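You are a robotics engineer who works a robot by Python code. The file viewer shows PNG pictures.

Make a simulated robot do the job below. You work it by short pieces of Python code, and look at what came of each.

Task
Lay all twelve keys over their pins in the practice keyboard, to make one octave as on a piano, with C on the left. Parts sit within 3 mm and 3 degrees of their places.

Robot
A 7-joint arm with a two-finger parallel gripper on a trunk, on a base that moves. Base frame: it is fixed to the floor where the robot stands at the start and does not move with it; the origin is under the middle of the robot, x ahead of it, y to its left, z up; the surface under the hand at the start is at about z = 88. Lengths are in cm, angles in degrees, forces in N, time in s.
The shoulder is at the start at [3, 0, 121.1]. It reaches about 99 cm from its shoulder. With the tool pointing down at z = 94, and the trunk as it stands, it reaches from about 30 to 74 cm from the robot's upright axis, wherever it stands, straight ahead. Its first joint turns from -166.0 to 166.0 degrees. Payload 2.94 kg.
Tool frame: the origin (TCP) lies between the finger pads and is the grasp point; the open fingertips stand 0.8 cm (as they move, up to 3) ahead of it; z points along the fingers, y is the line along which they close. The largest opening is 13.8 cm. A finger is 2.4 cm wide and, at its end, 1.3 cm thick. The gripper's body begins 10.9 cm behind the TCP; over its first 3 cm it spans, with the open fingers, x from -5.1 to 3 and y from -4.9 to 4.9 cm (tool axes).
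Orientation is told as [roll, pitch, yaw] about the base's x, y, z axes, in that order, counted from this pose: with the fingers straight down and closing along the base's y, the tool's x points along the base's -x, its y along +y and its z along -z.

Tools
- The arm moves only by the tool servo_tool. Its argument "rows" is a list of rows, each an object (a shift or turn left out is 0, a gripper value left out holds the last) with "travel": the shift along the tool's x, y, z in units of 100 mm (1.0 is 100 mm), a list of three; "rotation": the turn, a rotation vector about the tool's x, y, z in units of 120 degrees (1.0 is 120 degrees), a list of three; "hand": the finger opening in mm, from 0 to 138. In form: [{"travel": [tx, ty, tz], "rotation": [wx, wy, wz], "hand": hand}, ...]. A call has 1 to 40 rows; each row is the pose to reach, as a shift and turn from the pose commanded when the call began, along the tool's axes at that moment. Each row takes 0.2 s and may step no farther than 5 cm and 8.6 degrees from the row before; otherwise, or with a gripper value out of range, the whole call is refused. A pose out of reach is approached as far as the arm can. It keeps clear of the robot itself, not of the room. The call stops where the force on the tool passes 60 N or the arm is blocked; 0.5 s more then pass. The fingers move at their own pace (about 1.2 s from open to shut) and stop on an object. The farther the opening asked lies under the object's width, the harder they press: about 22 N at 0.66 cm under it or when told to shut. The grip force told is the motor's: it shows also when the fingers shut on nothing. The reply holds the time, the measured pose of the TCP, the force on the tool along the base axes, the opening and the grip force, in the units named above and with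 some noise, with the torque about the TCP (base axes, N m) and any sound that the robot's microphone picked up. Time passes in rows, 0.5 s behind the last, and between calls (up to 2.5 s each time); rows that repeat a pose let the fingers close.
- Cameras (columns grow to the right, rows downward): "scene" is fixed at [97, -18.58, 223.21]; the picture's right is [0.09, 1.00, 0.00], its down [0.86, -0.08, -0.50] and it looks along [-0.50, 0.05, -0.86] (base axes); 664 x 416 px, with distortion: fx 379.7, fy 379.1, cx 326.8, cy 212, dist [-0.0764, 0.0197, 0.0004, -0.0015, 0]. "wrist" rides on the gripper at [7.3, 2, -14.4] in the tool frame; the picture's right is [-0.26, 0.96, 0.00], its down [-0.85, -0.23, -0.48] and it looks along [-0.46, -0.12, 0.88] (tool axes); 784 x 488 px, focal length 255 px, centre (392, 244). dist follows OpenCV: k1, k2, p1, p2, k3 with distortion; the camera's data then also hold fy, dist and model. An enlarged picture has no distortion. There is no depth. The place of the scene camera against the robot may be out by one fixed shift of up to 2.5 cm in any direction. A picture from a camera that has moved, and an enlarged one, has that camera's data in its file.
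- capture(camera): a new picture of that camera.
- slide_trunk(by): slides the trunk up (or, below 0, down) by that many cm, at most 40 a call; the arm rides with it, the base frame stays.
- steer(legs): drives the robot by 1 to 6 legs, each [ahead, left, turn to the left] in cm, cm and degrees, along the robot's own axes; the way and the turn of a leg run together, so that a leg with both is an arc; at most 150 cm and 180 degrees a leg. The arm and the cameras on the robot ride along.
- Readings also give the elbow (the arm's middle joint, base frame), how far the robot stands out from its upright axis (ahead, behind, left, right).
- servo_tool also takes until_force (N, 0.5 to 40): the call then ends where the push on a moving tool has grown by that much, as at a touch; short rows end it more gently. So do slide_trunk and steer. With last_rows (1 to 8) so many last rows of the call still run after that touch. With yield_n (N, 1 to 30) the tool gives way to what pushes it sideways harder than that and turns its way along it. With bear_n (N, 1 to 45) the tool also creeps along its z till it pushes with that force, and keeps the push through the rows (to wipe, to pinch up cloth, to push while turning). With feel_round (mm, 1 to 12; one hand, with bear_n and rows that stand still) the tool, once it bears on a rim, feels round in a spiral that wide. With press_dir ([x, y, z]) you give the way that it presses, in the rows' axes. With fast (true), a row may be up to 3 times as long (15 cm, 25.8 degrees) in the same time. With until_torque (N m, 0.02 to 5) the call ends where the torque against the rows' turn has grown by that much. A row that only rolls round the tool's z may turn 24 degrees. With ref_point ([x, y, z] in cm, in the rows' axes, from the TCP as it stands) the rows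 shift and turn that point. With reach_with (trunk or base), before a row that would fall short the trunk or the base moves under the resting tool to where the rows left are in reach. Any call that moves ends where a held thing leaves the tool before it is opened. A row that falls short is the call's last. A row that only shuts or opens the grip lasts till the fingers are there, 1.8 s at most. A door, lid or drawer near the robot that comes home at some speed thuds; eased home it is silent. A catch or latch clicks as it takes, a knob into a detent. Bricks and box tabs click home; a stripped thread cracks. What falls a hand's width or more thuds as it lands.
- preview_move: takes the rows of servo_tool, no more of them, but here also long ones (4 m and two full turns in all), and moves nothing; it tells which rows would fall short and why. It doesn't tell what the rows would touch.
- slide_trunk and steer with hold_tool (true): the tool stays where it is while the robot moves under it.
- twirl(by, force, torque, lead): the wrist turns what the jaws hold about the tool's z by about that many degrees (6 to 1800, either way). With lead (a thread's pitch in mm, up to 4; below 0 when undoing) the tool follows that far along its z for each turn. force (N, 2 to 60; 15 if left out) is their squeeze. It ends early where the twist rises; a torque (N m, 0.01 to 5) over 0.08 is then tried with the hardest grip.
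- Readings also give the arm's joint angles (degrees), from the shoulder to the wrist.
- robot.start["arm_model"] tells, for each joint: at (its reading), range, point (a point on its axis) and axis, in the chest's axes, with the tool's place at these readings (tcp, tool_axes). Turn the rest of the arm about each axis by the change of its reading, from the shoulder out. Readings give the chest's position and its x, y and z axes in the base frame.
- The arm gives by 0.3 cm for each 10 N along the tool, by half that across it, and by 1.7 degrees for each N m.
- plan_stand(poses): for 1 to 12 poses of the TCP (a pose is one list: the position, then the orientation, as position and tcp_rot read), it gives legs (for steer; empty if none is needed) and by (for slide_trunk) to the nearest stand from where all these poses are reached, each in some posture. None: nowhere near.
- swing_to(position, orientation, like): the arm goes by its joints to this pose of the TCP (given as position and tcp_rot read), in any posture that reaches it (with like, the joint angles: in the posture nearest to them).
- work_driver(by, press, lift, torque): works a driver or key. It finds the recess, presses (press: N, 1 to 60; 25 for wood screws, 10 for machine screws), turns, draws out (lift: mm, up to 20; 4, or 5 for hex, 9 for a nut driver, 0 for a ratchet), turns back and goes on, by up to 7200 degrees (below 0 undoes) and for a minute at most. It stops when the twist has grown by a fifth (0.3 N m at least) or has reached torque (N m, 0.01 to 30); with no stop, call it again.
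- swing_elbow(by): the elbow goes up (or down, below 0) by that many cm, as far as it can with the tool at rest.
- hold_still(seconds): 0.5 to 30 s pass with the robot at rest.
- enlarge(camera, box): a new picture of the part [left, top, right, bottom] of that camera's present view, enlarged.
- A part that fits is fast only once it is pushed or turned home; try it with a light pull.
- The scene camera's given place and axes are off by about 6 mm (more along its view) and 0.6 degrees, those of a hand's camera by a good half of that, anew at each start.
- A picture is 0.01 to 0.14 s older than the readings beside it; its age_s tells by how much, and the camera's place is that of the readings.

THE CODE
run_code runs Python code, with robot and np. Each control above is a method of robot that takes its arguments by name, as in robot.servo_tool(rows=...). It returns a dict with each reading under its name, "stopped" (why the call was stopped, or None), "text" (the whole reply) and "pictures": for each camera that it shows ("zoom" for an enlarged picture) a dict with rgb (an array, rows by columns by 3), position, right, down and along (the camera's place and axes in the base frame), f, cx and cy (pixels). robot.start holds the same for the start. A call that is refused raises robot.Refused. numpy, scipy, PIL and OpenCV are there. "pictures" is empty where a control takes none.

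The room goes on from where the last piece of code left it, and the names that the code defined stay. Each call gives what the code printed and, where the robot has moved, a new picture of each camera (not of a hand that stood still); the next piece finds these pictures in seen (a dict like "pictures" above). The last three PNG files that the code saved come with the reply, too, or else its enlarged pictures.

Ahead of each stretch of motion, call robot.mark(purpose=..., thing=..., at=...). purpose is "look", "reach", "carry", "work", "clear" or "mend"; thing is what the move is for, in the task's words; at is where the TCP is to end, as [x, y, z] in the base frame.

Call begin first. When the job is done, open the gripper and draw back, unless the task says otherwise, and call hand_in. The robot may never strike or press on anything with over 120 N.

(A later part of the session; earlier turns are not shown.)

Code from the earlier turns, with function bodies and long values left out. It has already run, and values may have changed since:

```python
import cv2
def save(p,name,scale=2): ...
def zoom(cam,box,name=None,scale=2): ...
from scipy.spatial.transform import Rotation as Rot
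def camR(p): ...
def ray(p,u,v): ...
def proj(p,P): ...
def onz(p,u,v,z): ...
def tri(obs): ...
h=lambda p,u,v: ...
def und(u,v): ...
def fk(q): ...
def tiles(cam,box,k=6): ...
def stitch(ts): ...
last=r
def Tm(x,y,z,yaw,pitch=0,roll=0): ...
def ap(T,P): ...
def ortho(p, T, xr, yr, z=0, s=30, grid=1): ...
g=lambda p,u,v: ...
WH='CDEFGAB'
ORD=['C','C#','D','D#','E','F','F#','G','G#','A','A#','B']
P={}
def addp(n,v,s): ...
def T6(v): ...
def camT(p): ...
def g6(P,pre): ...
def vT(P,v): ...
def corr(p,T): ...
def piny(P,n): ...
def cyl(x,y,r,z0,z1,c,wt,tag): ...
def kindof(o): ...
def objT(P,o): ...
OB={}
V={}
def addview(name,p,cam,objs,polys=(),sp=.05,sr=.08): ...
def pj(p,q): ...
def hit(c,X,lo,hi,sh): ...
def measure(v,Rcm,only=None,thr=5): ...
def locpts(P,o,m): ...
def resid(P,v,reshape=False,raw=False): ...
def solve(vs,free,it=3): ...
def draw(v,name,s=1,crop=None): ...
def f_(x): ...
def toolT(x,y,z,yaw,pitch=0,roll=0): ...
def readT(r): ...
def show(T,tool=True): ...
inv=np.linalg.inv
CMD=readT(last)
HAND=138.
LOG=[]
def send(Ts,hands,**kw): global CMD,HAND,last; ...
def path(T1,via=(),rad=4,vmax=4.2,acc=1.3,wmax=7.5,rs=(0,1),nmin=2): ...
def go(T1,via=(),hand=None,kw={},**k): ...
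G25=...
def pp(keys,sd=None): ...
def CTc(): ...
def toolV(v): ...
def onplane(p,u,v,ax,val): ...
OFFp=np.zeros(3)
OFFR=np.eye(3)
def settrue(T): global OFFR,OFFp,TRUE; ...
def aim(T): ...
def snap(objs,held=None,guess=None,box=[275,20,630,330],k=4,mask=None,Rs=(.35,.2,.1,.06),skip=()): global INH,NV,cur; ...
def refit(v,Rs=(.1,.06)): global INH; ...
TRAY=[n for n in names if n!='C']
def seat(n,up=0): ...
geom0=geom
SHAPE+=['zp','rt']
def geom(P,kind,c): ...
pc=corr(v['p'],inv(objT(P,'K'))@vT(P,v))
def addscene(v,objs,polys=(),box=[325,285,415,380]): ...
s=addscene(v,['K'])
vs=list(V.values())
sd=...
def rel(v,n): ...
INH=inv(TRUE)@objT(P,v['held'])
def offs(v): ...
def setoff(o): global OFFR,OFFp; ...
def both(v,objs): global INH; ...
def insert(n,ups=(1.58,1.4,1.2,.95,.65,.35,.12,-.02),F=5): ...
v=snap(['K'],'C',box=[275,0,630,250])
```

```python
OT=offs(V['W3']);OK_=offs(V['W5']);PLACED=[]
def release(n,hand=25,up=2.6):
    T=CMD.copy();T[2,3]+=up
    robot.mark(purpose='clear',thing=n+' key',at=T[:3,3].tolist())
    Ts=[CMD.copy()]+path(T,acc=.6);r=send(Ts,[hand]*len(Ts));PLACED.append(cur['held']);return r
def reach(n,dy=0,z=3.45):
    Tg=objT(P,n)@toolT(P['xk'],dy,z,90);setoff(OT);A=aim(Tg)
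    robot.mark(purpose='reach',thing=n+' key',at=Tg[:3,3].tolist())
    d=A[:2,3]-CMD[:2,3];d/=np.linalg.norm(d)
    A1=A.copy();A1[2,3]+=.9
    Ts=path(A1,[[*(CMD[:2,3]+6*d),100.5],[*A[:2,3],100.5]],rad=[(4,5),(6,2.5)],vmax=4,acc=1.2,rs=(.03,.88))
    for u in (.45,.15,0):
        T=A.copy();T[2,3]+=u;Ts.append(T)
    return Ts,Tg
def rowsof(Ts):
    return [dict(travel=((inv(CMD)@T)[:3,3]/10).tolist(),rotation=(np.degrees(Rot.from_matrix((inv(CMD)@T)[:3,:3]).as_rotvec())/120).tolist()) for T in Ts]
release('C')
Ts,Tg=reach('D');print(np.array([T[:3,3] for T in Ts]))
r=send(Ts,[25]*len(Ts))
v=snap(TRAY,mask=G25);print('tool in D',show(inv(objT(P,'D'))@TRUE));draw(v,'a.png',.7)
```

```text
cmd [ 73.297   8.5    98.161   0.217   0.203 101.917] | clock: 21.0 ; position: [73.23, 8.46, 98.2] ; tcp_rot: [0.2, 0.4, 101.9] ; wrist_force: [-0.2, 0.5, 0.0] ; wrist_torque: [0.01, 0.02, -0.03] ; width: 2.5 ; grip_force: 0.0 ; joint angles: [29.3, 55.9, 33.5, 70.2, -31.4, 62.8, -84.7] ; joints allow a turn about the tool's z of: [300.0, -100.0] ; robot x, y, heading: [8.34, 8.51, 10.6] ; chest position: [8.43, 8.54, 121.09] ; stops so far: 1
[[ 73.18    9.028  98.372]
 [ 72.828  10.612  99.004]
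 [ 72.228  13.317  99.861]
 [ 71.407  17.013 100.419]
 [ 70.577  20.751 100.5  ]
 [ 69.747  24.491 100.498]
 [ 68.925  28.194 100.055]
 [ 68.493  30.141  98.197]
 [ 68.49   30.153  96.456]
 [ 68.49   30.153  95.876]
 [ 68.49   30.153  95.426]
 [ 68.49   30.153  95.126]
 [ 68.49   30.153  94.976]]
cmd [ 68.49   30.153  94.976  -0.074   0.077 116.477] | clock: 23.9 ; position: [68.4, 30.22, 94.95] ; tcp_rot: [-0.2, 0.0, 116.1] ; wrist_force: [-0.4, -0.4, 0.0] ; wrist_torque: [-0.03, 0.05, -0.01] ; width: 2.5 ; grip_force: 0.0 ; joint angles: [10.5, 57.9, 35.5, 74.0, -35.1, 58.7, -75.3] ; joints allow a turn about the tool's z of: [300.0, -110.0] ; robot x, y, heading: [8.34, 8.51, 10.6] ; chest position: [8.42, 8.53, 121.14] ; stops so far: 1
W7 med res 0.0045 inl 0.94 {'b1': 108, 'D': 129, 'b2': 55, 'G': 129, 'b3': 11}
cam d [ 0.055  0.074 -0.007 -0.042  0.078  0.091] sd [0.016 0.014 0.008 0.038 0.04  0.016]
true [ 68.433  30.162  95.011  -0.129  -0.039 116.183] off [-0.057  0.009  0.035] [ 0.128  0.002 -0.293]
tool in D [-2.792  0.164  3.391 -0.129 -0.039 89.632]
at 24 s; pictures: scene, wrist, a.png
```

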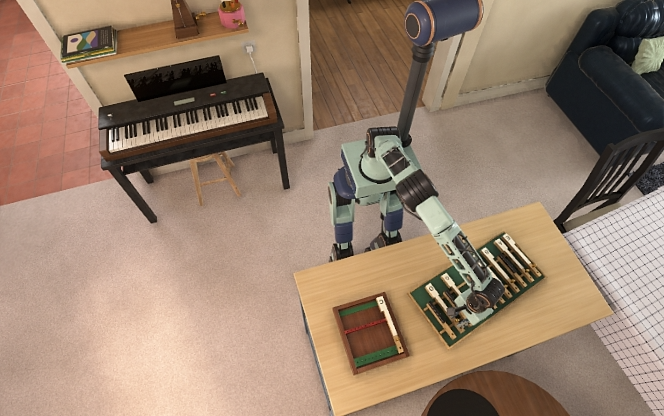

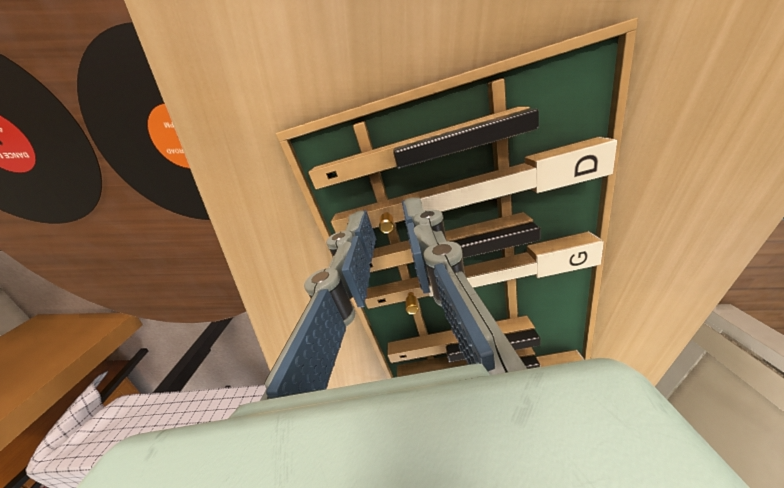

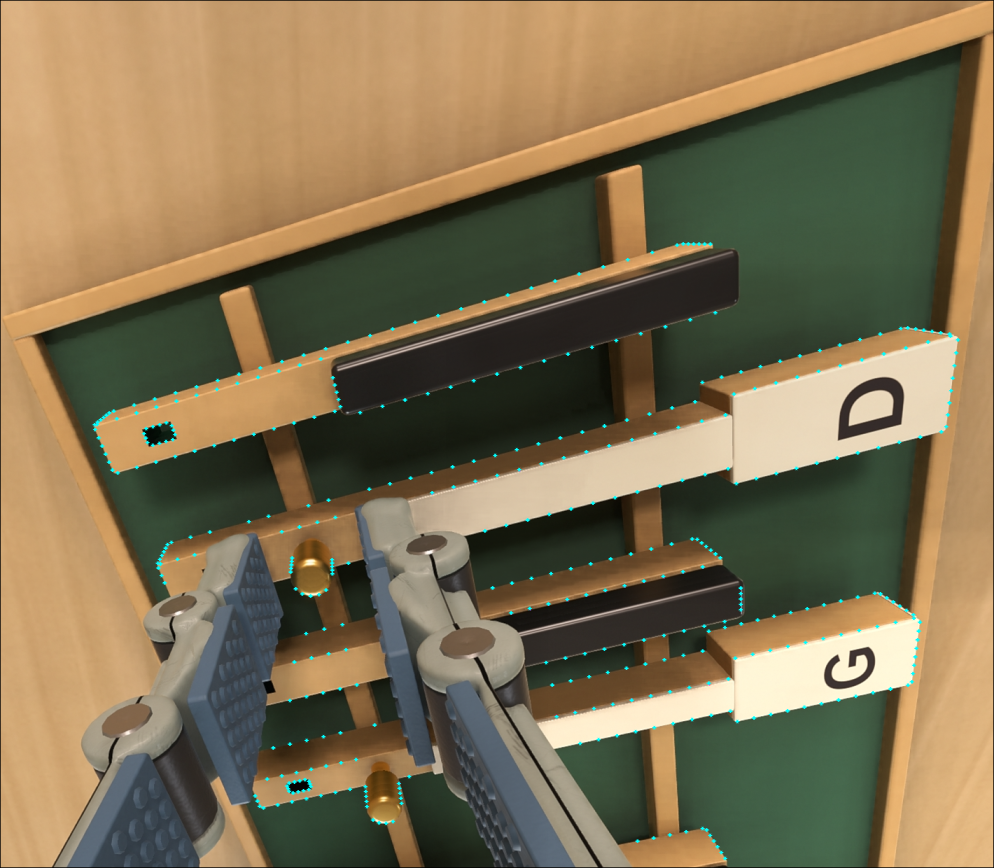

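```python
def addseat(n):
    o=(n if n in WH else 'b'+n)+'@seat';OB[o]=seat(n,.04)
    for i,s in enumerate((.2,.1,.02,.3,.1,.5)): addp(o+'.%d'%i,0,s)
    return o
SEATED={'C':addseat('C')}
def checkK(name='c.png'):
    p=stitch(tiles('scene',[325,285,415,380]));s=addview('chk',p,'scene',['K']+list(SEATED.values()));del V['chk']
    kk=['K.x','K.y','K.a'];old=[P[k] for k in kk]
    for R in (.15,.08,.05):
        measure(s,R);solve([s],kk+[o+'.%d'%i for o in SEATED.values() for i in range(6)],2)
    print('frame moved by',np.array([P[k] for k in kk])-old)
    for n,o in SEATED.items(): print(n,show(inv(seat(n))@objT(P,o),False))
    P.update(zip(kk,old));save(p,name,1.5)
checkK()
def grip(n,xg=None):
    global INH
    G=inv(objT(P,n))@TRUE
    if n in WH: G[0,3]=-2.67
    else: G[1,3]=0
    INH=inv(G);r=send([CMD.copy()],[0]);TRAY.remove(n);return r
def carry(n,up=1.85,lift=6.3,off=None):
    setoff(OK_ if off is None else off);A=aim(seat(n,up)@inv(INH))
    robot.mark(purpose='carry',thing=n+' key',at=(seat(n)@inv(INH))[:3,3].tolist())
    zc=CMD[2,3]+lift;A1=A.copy();A1[2,3]+=.6
    Ts=path(A1,[[*CMD[:2,3],zc],[*A[:2,3],zc]],rad=[(2.5,4),(5,2.5)],vmax=3.8,acc=1.1,rs=(.12,.9))
    for u in (.3,.1,0):
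        T=A.copy();T[2,3]+=u;Ts.append(T)
    return Ts
def clearance(Ts,kind):
    # smallest gap between the carried key and the other keys (boxes), along the rows
    _,B=geom(P,kind,np.array([0,0,50.]));pts=[]
    for lo,hi in B[:3]:
        pts+=[[x,y,lo[2]] for x in np.linspace(lo[0],hi[0],30) for y in (lo[1],(lo[1]+hi[1])/2,hi[1])]
    pts=np.array(pts);out=[];prev=CMD
    obs=[(inv(objT(P,o)),geom(P,kindof(o),np.array([0,0,50.]))[1]) for o in TRAY+list(SEATED.values())]
    for T in Ts:
        m=99
        for a in (.25,.5,.75,1):
            X=ap((prev*(1-a)+T*a)@INH,pts)
            for Ti,Bs in obs:
                Y=ap(Ti,X)
                for lo,hi in Bs: m=min(m,np.linalg.norm(np.maximum(0,np.maximum(np.array(lo)-Y,Y-np.array(hi))),axis=1).min())
        out.append(m);prev=T
    return np.array(out)
r=grip('D');assert .85<r['width']<1.2
Ts=carry('D',lift=6.8);cl=clearance(Ts,'D');print(cl);assert cl[:-4].min()>.7
r=send(Ts,[0]*len(Ts))
def look(n,kind=None,**k):
    objs=['K']+list(SEATED.values())
    v=snap(objs,kind or n,**dict(dict(box=[275,0,630,300],skip=list(SEATED.values())),**k));both(v,objs);T=rel(v,n);draw(v,'a.png',.7);draw(v['scene'],'b.png',1.3);return T
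look('D')
```

```text
frame moved by [ 0.001 -0.001  0.001]
C [-0.004 -0.038  0.039  0.033 -0.016 -0.039]
cmd [ 68.49   30.153  94.976  -0.074   0.077 116.477] | clock: 24.6 ; position: [68.4, 30.21, 94.94] ; tcp_rot: [-0.2, 0.0, 116.1] ; wrist_force: [-0.1, -0.3, 0.7] ; mean force: [0.16, -0.01, -0.04] ; wrist_torque: [0.04, -0.04, -0.02] ; width: 1.02 ; grip_force: 22.2 ; joint angles: [10.5, 57.8, 35.5, 74.1, -35.1, 58.7, -75.3] ; joints allow a turn about the tool's z of: [300.0, -110.0] ; robot x, y, heading: [8.34, 8.51, 10.6] ; chest position: [8.43, 8.54, 121.14] ; stops so far: 1
[2.091 2.091 2.156 2.976 3.953 4.103 5.481 5.344 3.066 2.206 1.441 1.002 0.487 0.187 0.    0.   ]
cmd [ 73.864   5.866  97.383  -0.114  -0.156 101.821] | clock: 28.0 ; position: [73.82, 5.57, 97.44] ; tcp_rot: [0.0, 0.0, 101.6] ; wrist_force: [-0.4, 0.2, 0.5] ; wrist_torque: [-0.02, -0.04, 0.04] ; width: 1.02 ; grip_force: 22.3 ; joint angles: [31.2, 57.4, 33.0, 68.2, -31.1, 62.9, -87.6] ; joints allow a turn about the tool's z of: [300.0, -90.0] ; robot x, y, heading: [8.35, 8.51, 10.6] ; chest position: [8.44, 8.54, 121.05] ; stops so far: 1
W8 med res 0.0062 inl 0.95 {'K': 424, 'D@W8': 125}
cam d [ 0.157 -0.075 -0.03  -0.006  0.063 -0.109] sd [0.016 0.019 0.011 0.057 0.035 0.028 0.03  0.031 0.084 0.282 0.378 0.135]
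true [ 73.718   5.667  97.455  -0.033   0.065 101.706] off [-0.147 -0.199  0.071] [-0.233  0.035 -0.115]
tool in key [-2.679  0.142  3.398 -0.118  0.033 89.566] key [76.363  6.089 94.053 -0.031  0.085 12.14 ]
scene res 0.0056 [0.009 0.012 0.03  0.26  0.123 0.052]
true [ 73.719   5.665  97.454  -0.028   0.056 101.706] off [-0.145 -0.2    0.07 ] [-0.225  0.041 -0.115]
tool in key [-2.675  0.149  3.391 -0.083  0.08  89.581]
key in seat [ 0.026 -0.019  1.714  0.024  0.054 -0.09 ] rear hole [ 0.024 -0.018  1.714] bal hole [ 0.024 -0.001  1.724] front [0.024 0.011 1.732]
at 28 s; pictures: scene, wrist, c.png, a.png, b.png
```

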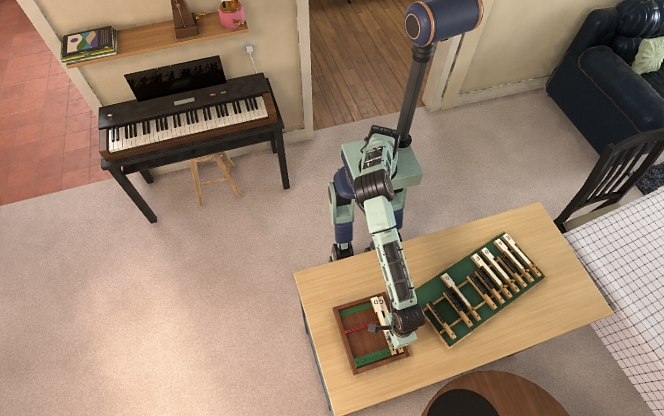

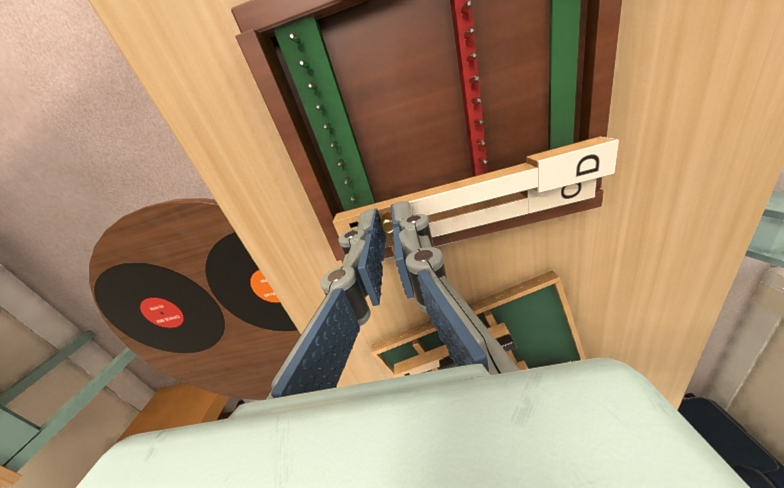

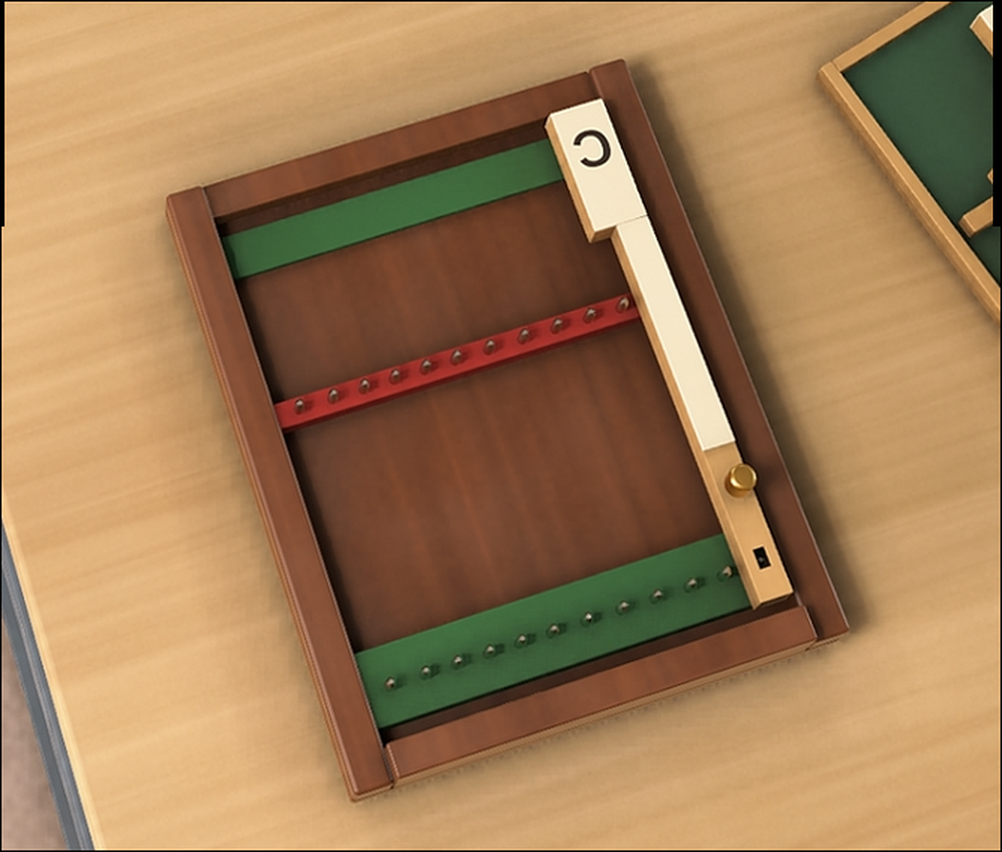

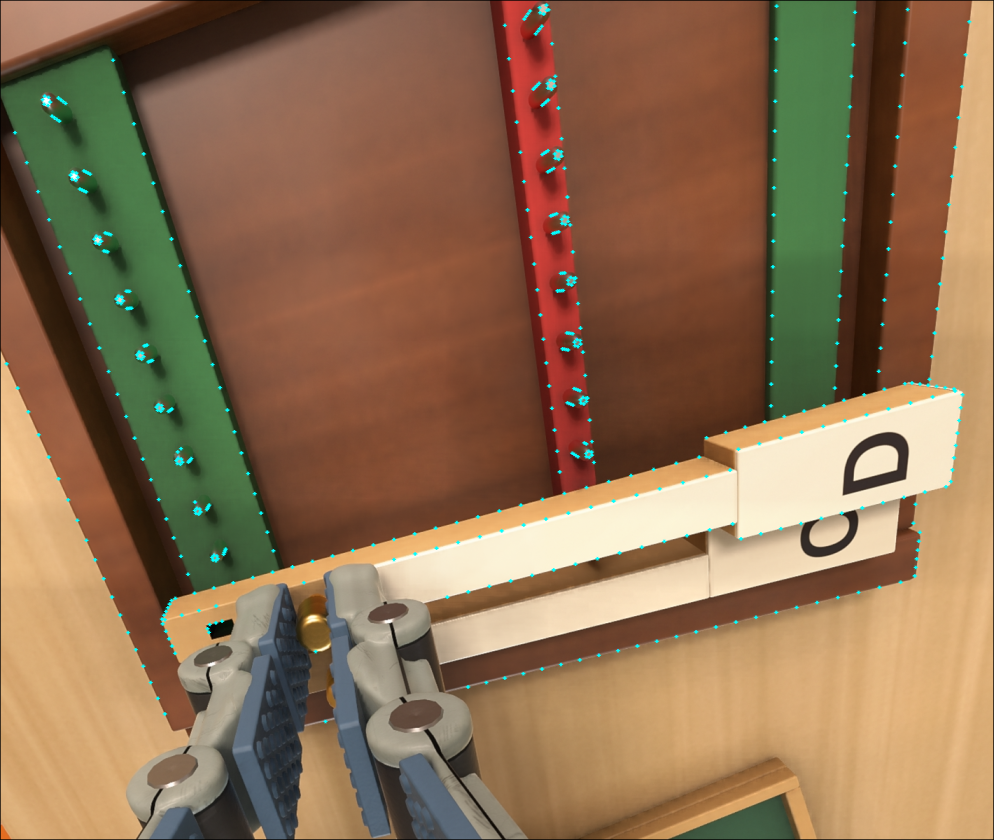

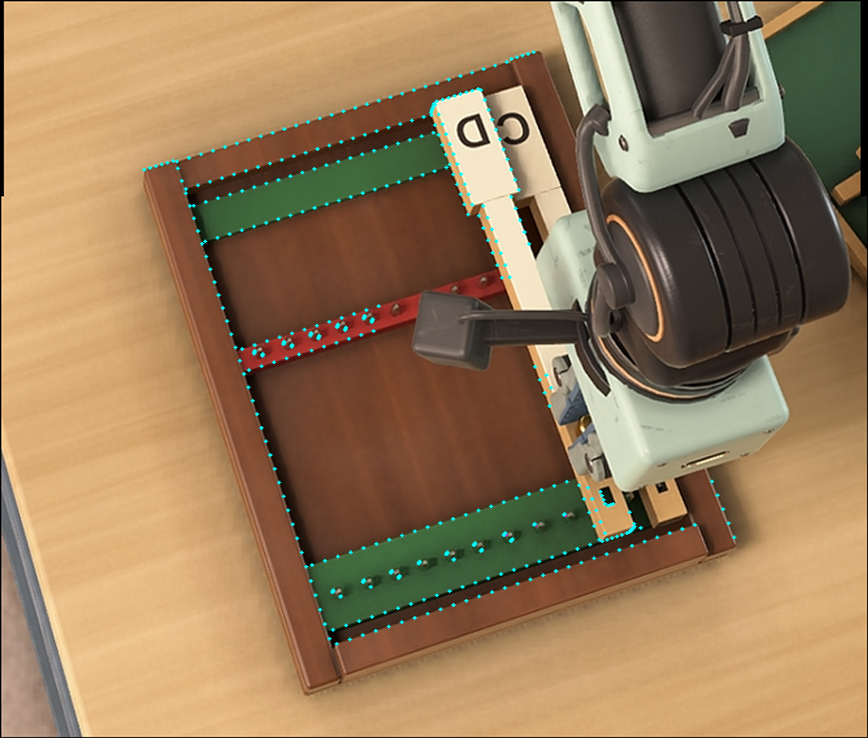

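```python
def insert(n,ups,dy=0,F=5,dx=0):
    Ts=[aim(seat(n,u)@Tm(dx,dy,0,0)@inv(INH)) for u in ups]
    return send(Ts,[None]*len(Ts),until_force=F)
OK_=offs(cur)
r=insert('D',(1.55,1.35,1.1,.8,.5,.22,.02),-.015)
look('D')
```

```text
cmd [ 73.836   5.861  95.687  -0.169  -0.132 101.911] | clock: 29.8 ; position: [73.89, 5.73, 95.77] ; tcp_rot: [-0.2, -0.2, 101.6] ; wrist_force: [0.6, -0.1, 0.5] ; wrist_torque: [-0.02, 0.01, 0.01] ; width: 1.02 ; grip_force: 22.2 ; joint angles: [31.2, 58.6, 32.6, 68.6, -31.4, 61.1, -87.5] ; joints allow a turn about the tool's z of: [300.0, -100.0] ; robot x, y, heading: [8.35, 8.51, 10.6] ; chest position: [8.42, 8.54, 121.05] ; stops so far: 1
W9 med res 0.0059 inl 0.95 {'K': 403, 'D@W9': 114}
cam d [ 0.177 -0.077 -0.003  0.    -0.009  0.051] sd [0.015 0.018 0.01  0.058 0.035 0.027 0.032 0.033 0.092 0.294 0.415 0.145]
true [ 73.676   5.719  95.822  -0.157  -0.235 101.684] off [-0.16  -0.142  0.135] [ 0.098  0.033 -0.228]
tool in key [-2.682  0.129  3.39  -0.179 -0.434 89.46 ] key [76.325  6.149 92.431 -0.199  0.024 12.224]
scene res 0.0053 [0.01  0.012 0.031 0.265 0.132 0.054]
true [ 73.676   5.718  95.821  -0.154  -0.234 101.684] off [-0.16  -0.142  0.134] [ 0.097  0.036 -0.227]
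tool in key [-2.673  0.137  3.377 -0.111 -0.384 89.485]
key in seat [-0.001  0.047  0.1   -0.15  -0.042 -0.017] rear hole [-0.     0.043  0.1  ] bal hole [-0.     0.046  0.092] front [-0.     0.048  0.086]
at 30 s; pictures: scene, wrist, a.png, b.png
```

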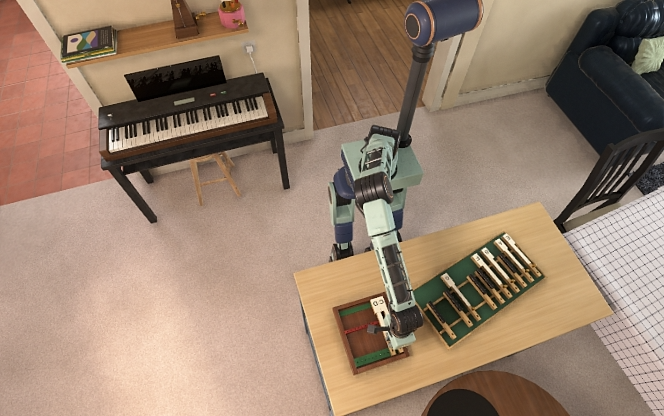

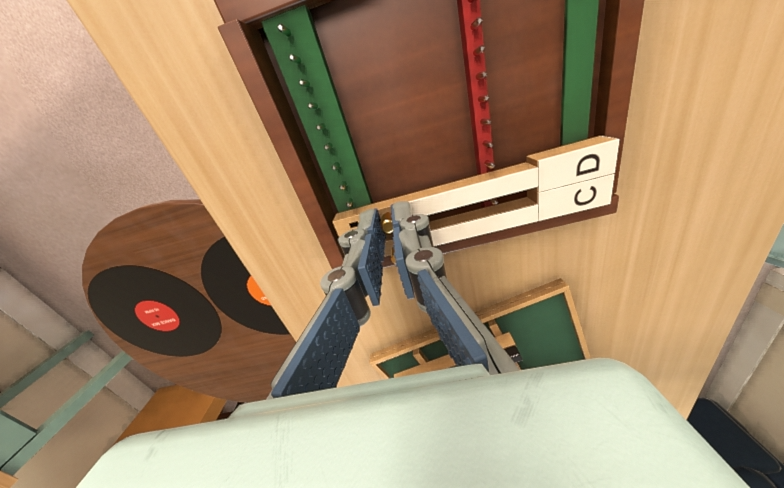

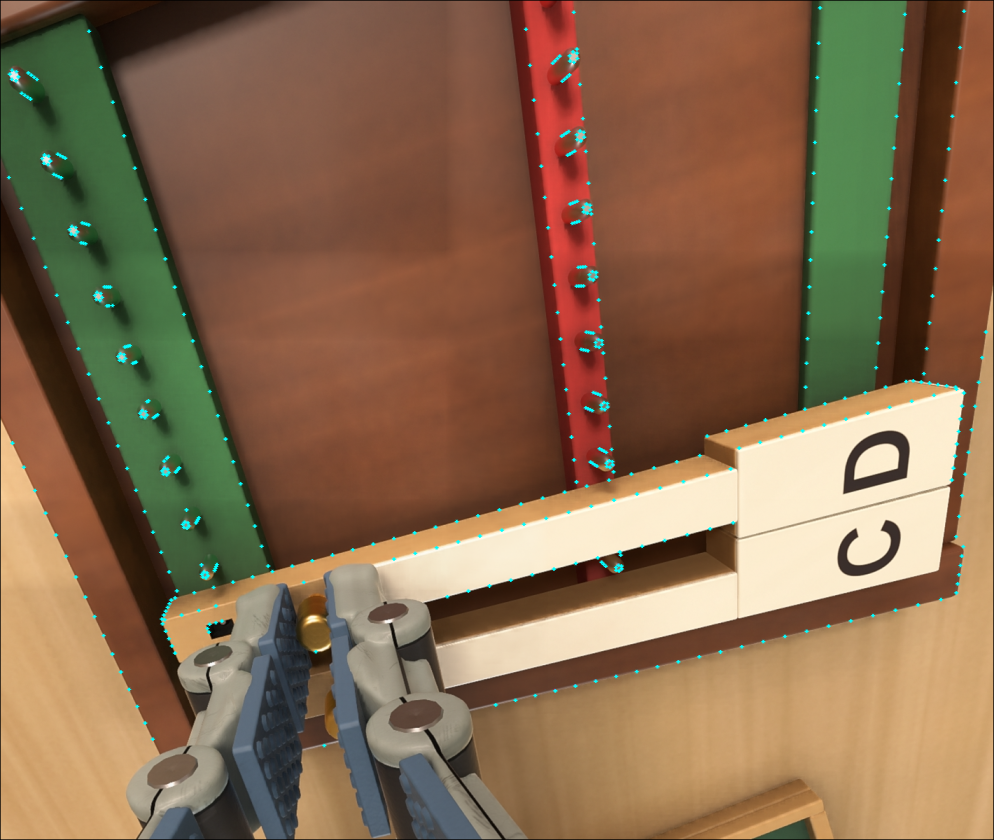

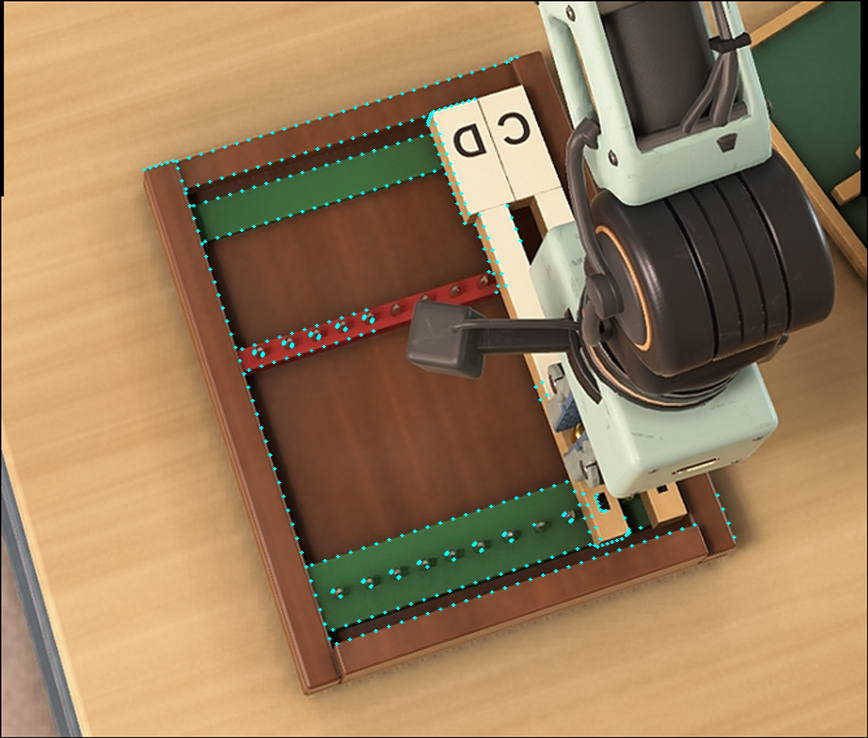

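```python
release('D');SEATED['D']=addseat('D')
OT=.5*offs(V['W3'])+.5*offs(V['W7'])
Ts,Tg=reach('E',z=3.5);pv=robot.preview_move(rows=rowsof(Ts));print(len(Ts),{k:v for k,v in pv.items() if k!='pictures'})
```

```text
cmd [ 73.836   5.861  98.287  -0.169  -0.132 101.911] | clock: 31.9 ; position: [73.89, 5.7, 98.41] ; tcp_rot: [-0.2, -0.2, 101.6] ; wrist_force: [0.8, 0.1, 0.0] ; wrist_torque: [0.01, -0.02, 0.0] ; width: 2.54 ; grip_force: 0.0 ; joint angles: [31.2, 56.8, 33.2, 67.7, -30.4, 63.7, -88.0] ; joints allow a turn about the tool's z of: [300.0, -90.0] ; robot x, y, heading: [8.34, 8.51, 10.6] ; chest position: [8.43, 8.54, 121.05] ; stops so far: 1
24 {'stopped': None, 'text': 'every row is in reach', 'every row is in reach': ''}
at 32 s; pictures: scene, wrist
```

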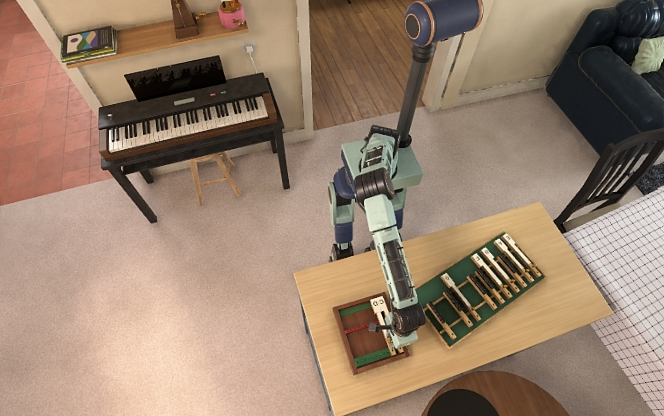

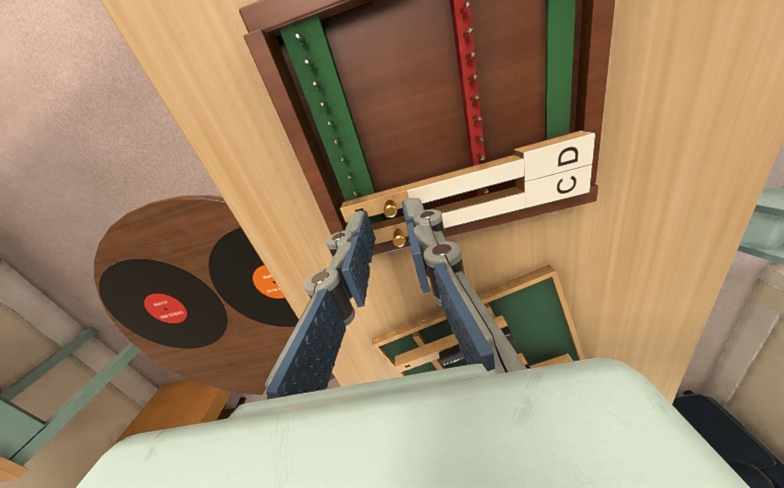

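```python
r=send(Ts,[25]*len(Ts))
v=snap(TRAY,mask=G25);print('tool in E',show(inv(objT(P,'E'))@TRUE));draw(v,'a.png',.7);checkK()
```

```text
cmd [ 51.168  64.952  95.055  -0.009   0.097 116.681] | clock: 37.0 ; position: [51.38, 64.98, 95.11] ; tcp_rot: [0.1, 0.2, 116.4] ; wrist_force: [-0.4, -0.6, 0.7] ; wrist_torque: [0.0, 0.0, 0.01] ; width: 2.54 ; grip_force: 0.0 ; joint angles: [-32.7, 71.9, 34.0, 41.2, -33.8, 73.6, -50.6] ; joints allow a turn about the tool's z of: [240.0, -130.0] ; robot x, y, heading: [8.34, 8.51, 10.6] ; chest position: [8.43, 8.54, 121.09] ; stops so far: 1
W10 med res 0.0048 inl 0.98 {'B': 56, 'b5': 103, 'A': 163, 'E': 118}
cam d [-0.156  0.031  0.068 -0.041  0.075  0.053] sd [0.014 0.02  0.011 0.068 0.034 0.021]
true [ 51.568  64.995  95.068   0.104   0.099 116.535] off [0.4   0.043 0.012] [-0.053  0.1   -0.147]
tool in E [-2.321 -0.092  3.447  0.104  0.099 89.963]
frame moved by [ 0.001 -0.001 -0.008]
C [-0.006 -0.043  0.039  0.012 -0.015 -0.152]
D [-0.02   0.056  0.04   0.014 -0.012  0.017]
at 37 s; pictures: scene, wrist, a.png, c.png
```

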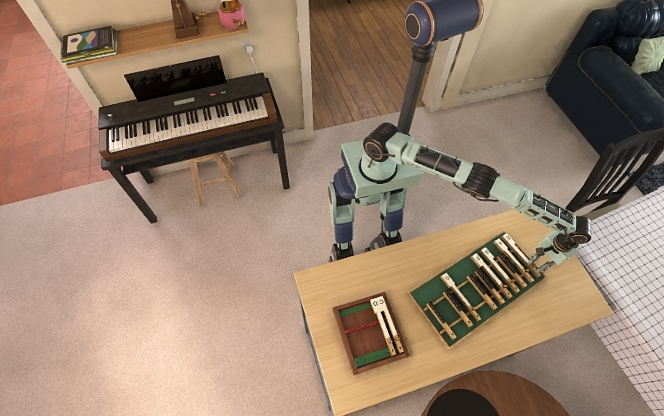

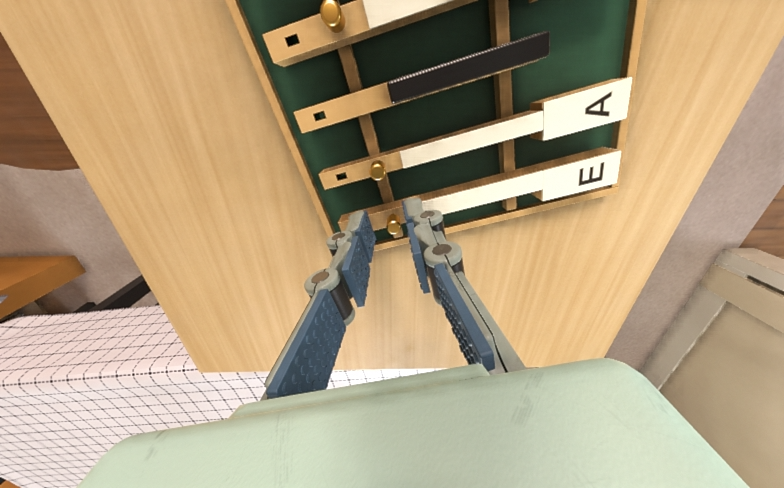

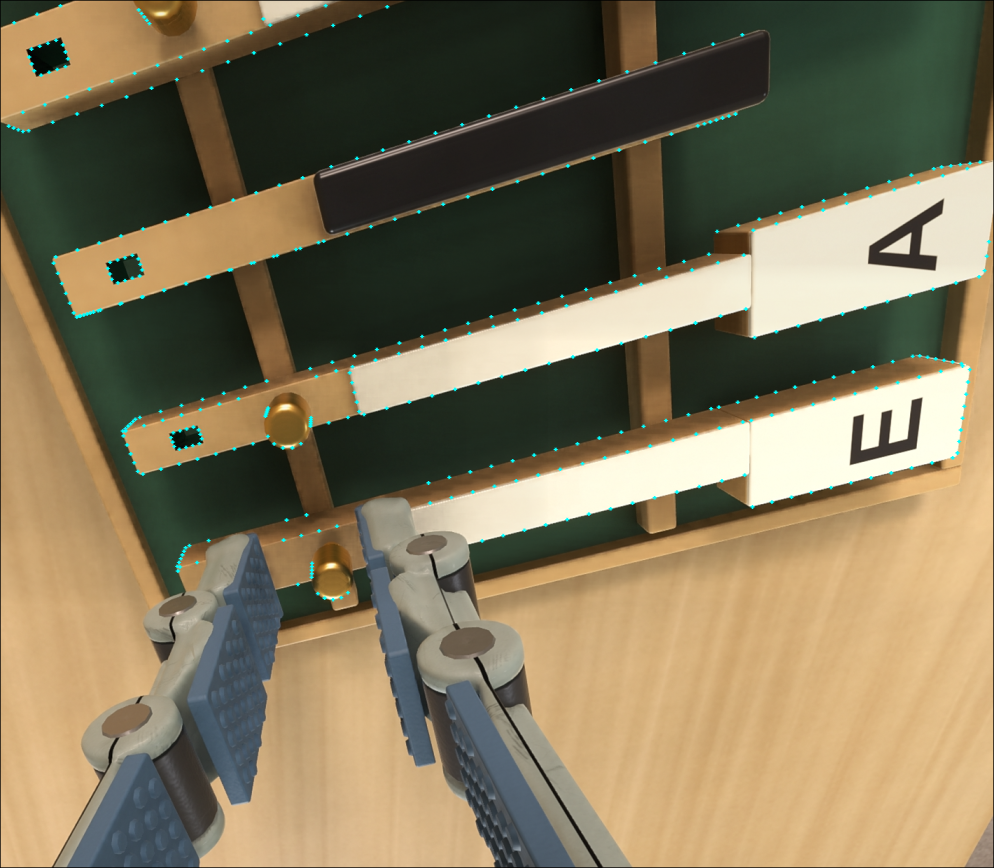

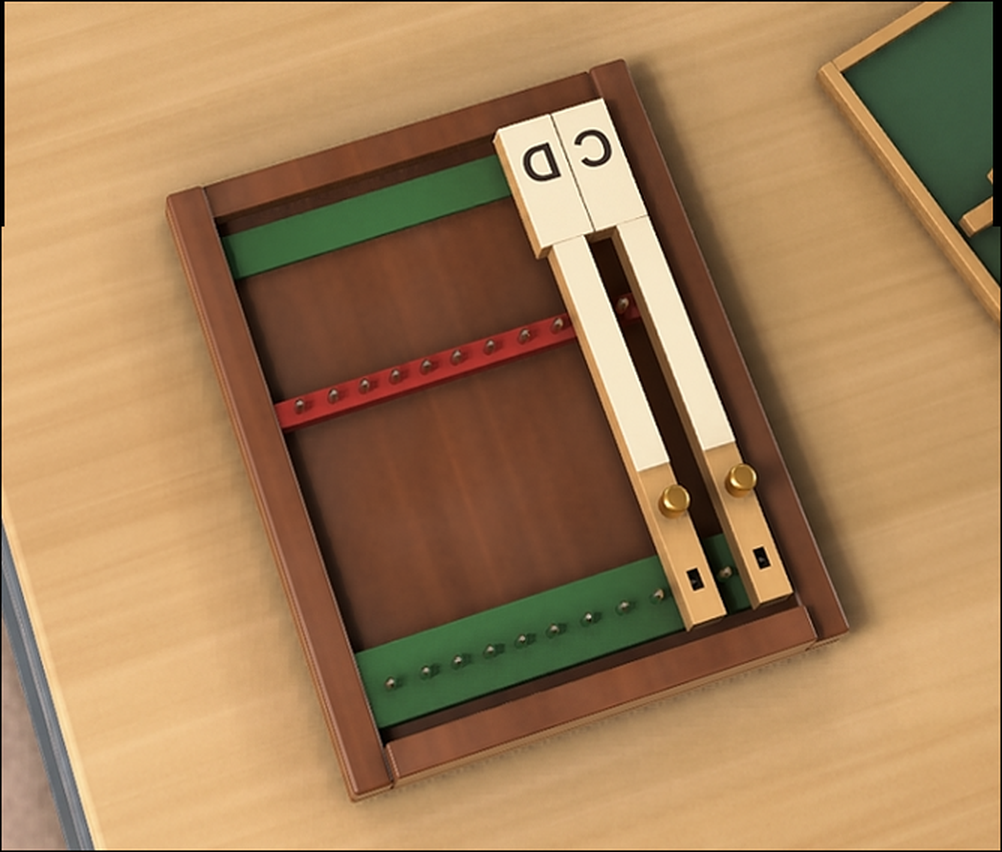

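```python
def grip(n):
    global INH
    G=inv(objT(P,n))@TRUE
    if n in WH: G[0,3]=-2.68
    else: G[1,3]=0
    INH=inv(G);A=aim(objT(P,n)@G)
    if np.linalg.norm(A[:3,3]-CMD[:3,3])<.12: r=send([CMD.copy()],[0])
    else: r=send([A,A],[HAND,0])
    TRAY.remove(n);return r
r=grip('E');assert .85<r['width']<1.2
Ts=carry('E',up=2.25,lift=6.8);cl=clearance(Ts,'E');print(cl);assert cl[:-3].min()>.7
print(robot.preview_move(rows=rowsof(Ts))['text'])
r=send(Ts,[0]*len(Ts))
look('E')
```

```text
cmd [ 50.847  64.791  95.055  -0.009   0.097 116.681] | clock: 37.9 ; position: [51.13, 64.81, 95.11] ; tcp_rot: [0.1, 0.2, 116.3] ; wrist_force: [0.1, 0.5, 0.6] ; wrist_torque: [-0.03, -0.02, -0.02] ; width: 1.04 ; grip_force: 21.8 ; joint angles: [-32.3, 71.0, 34.0, 43.2, -33.8, 72.7, -49.9] ; joints allow a turn about the tool's z of: [240.0, -130.0] ; robot x, y, heading: [8.35, 8.51, 10.6] ; chest position: [8.42, 8.53, 121.09] ; stops so far: 1
[2.079 2.079 2.322 2.752 3.245 3.398 3.296 3.297 3.494 4.055 3.984 3.299 3.302 4.058 4.069 4.06  4.165 5.956 4.238 2.529 2.38  1.667 1.479 0.996 0.696 0.496
 0.396]
every row is in reach
cmd [ 74.474   2.889  97.974   0.016  -0.112 102.294] | clock: 43.6 ; position: [74.51, 2.81, 98.0] ; tcp_rot: [-0.1, -0.2, 102.1] ; wrist_force: [-0.1, 0.0, -1.5] ; wrist_torque: [-0.02, 0.0, 0.02] ; width: 1.04 ; grip_force: 21.7 ; joint angles: [33.1, 58.5, 33.0, 64.9, -30.6, 64.7, -91.7] ; joints allow a turn about the tool's z of: [300.0, -90.0] ; robot x, y, heading: [8.34, 8.51, 10.6] ; chest position: [8.43, 8.54, 121.08] ; stops so far: 1
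W11 med res 0.0060 inl 0.95 {'K': 417, 'E@W11': 115}
cam d [ 0.102 -0.016 -0.031 -0.087 -0.006 -0.058] sd [0.016 0.018 0.011 0.049 0.036 0.028 0.043 0.042 0.109 0.306 0.503 0.189]
true [ 74.422   2.84   98.006  -0.183  -0.234 102.201] off [-0.052 -0.049  0.032] [ 0.162 -0.168 -0.093]
tool in key [-2.641 -0.132  3.478  0.29   0.137 89.932] key [76.998  3.558 94.55   0.371 -0.474 12.267]
scene res 0.0061 [0.014 0.017 0.044 0.284 0.184 0.073]
true [ 74.423   2.84   98.005  -0.18   -0.235 102.2  ] off [-0.051 -0.049  0.031] [ 0.162 -0.165 -0.095]
tool in key [-2.678 -0.146  3.518  0.047  0.135 89.845]
key in seat [ 0.136  0.211  2.152  0.37  -0.227  0.138] rear hole [0.142 0.221 2.152] bal hole [0.142 0.196 2.11 ] front [0.142 0.177 2.078]
at 44 s; pictures: scene, wrist, a.png, b.png
```

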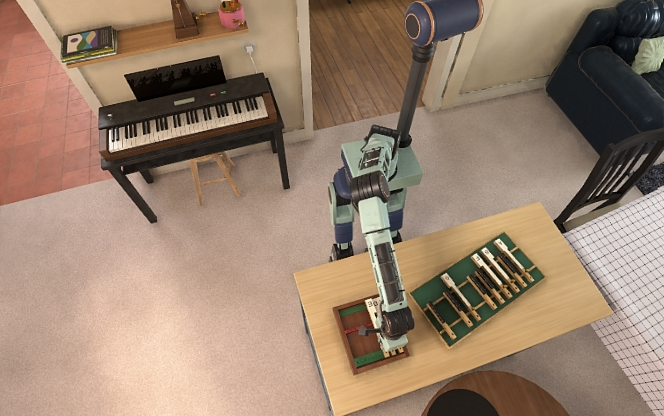

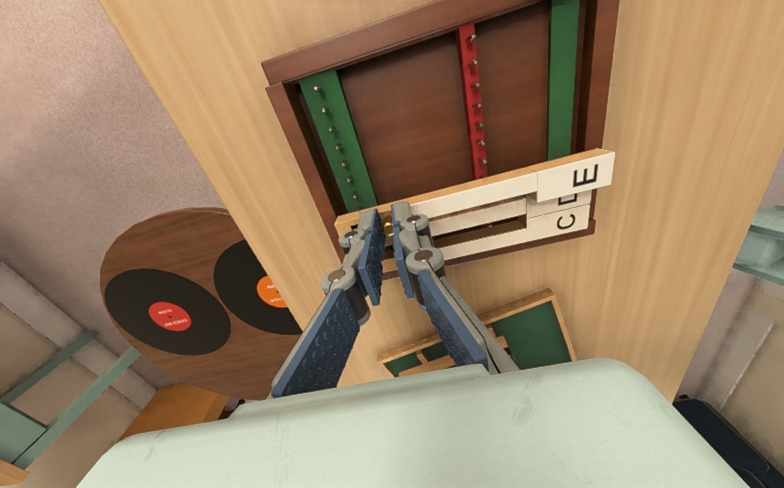

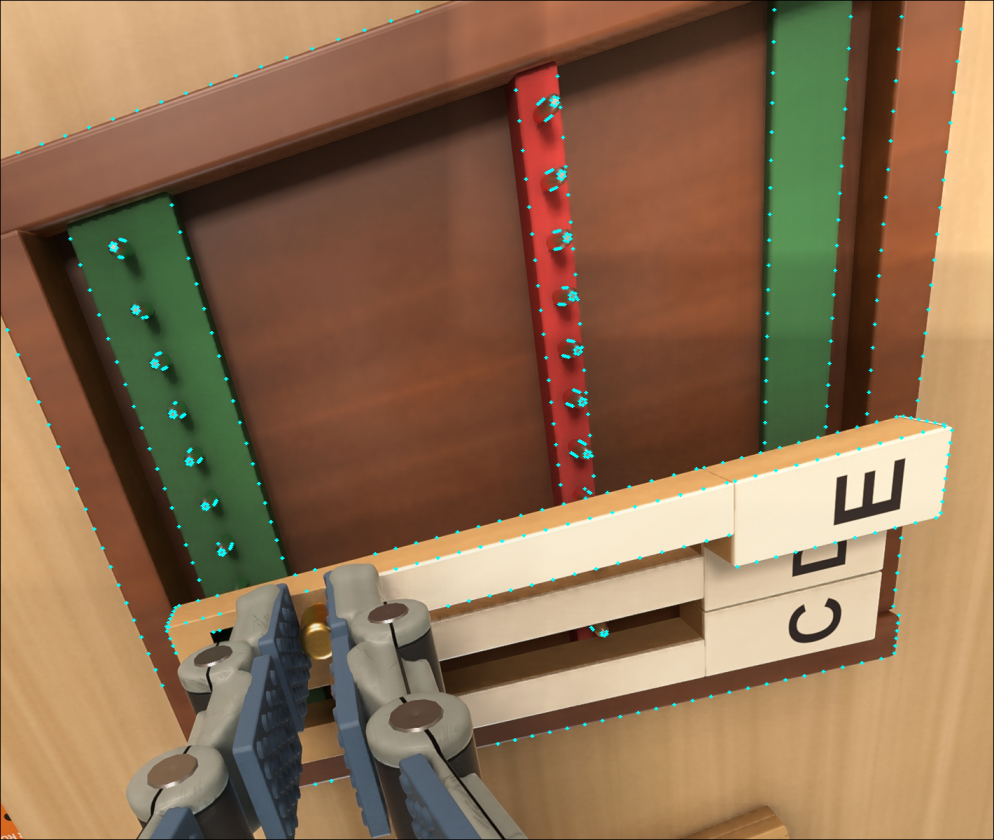

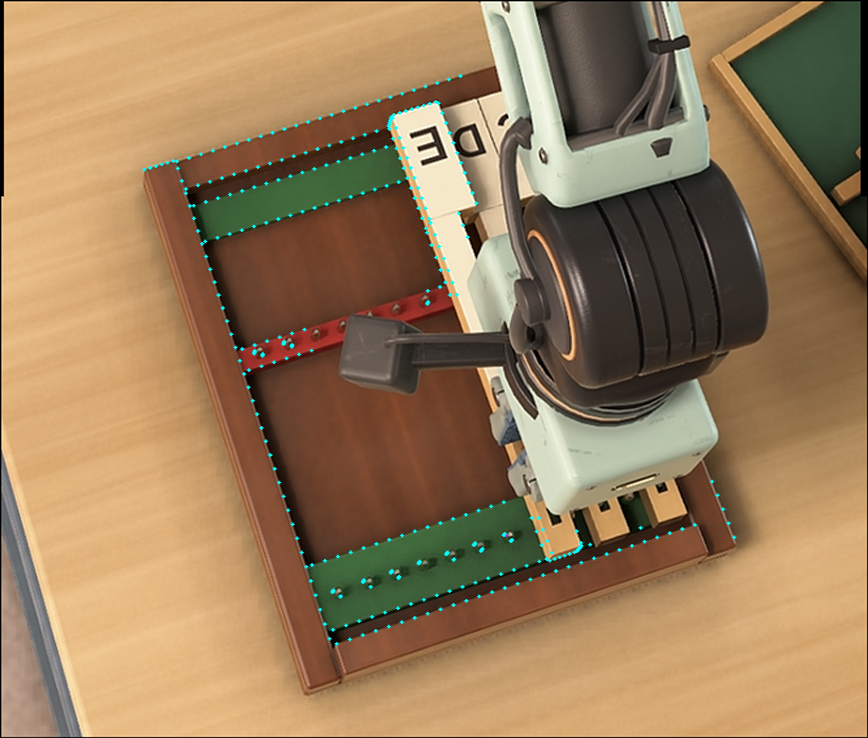

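```python
def holes(T):
    H=P['H'];return np.array([ap(T,[x,0,-H])-[x,0,-H] for x in (0,P['xp'])])
def down(n,kind=None,ups=(2.05,1.92,1.75,1.55),dy=0,**k):
    r=insert(n,ups,dy)
    T=look(n,kind,**k);e=holes(T)
    if r['stopped'] or np.abs(e[:,1]).max()>.13 or np.abs(e[:,0]).max()>.15: print('NOT GOING ON');return
    r=insert(n,(1.4,1.2,.95,.65,.38,.15,0.0),dy);return look(n,kind,**k)
OK_=.5*OK_+.5*offs(cur)
down('E')
```

```text
cmd [ 74.393   2.685  97.383   0.242   0.259 102.156] | clock: 44.9 ; position: [74.49, 2.57, 97.62] ; tcp_rot: [0.0, 0.3, 102.1] ; wrist_force: [0.4, 0.6, -1.0] ; wrist_torque: [0.01, 0.01, -0.01] ; width: 1.04 ; grip_force: 21.7 ; joint angles: [33.1, 58.5, 32.6, 65.5, -31.0, 64.0, -91.5] ; joints allow a turn about the tool's z of: [300.0, -90.0] ; robot x, y, heading: [8.34, 8.51, 10.6] ; chest position: [8.43, 8.54, 121.08] ; stops so far: 1
W12 med res 0.0066 inl 0.95 {'K': 408, 'E@W12': 114}
cam d [ 0.13  -0.106 -0.035 -0.073 -0.023 -0.017] sd [0.016 0.017 0.01  0.048 0.036 0.028 0.044 0.042 0.11  0.307 0.509 0.189]
true [ 74.265   2.496  97.537  -0.053   0.283 102.196] off [-0.128 -0.189  0.154] [ 0.039 -0.293  0.042]
tool in key [-2.647 -0.139  3.48   0.281  0.104 89.908] key [76.844  3.189 94.073 -0.179 -0.334 12.29 ]
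scene res 0.0064 [0.014 0.017 0.044 0.285 0.184 0.072]
true [ 74.266   2.496  97.537  -0.05    0.281 102.195] off [-0.128 -0.189  0.153] [ 0.04  -0.29   0.041]
tool in key [-2.677 -0.146  3.514  0.078  0.127 89.846]
key in seat [-0.098 -0.123  1.682 -0.155 -0.128  0.135] rear hole [-0.094 -0.127  1.682] bal hole [-0.094 -0.152  1.658] front [-0.094 -0.171  1.64 ]
NOT GOING ON
at 45 s; pictures: scene, wrist, a.png, b.png
```

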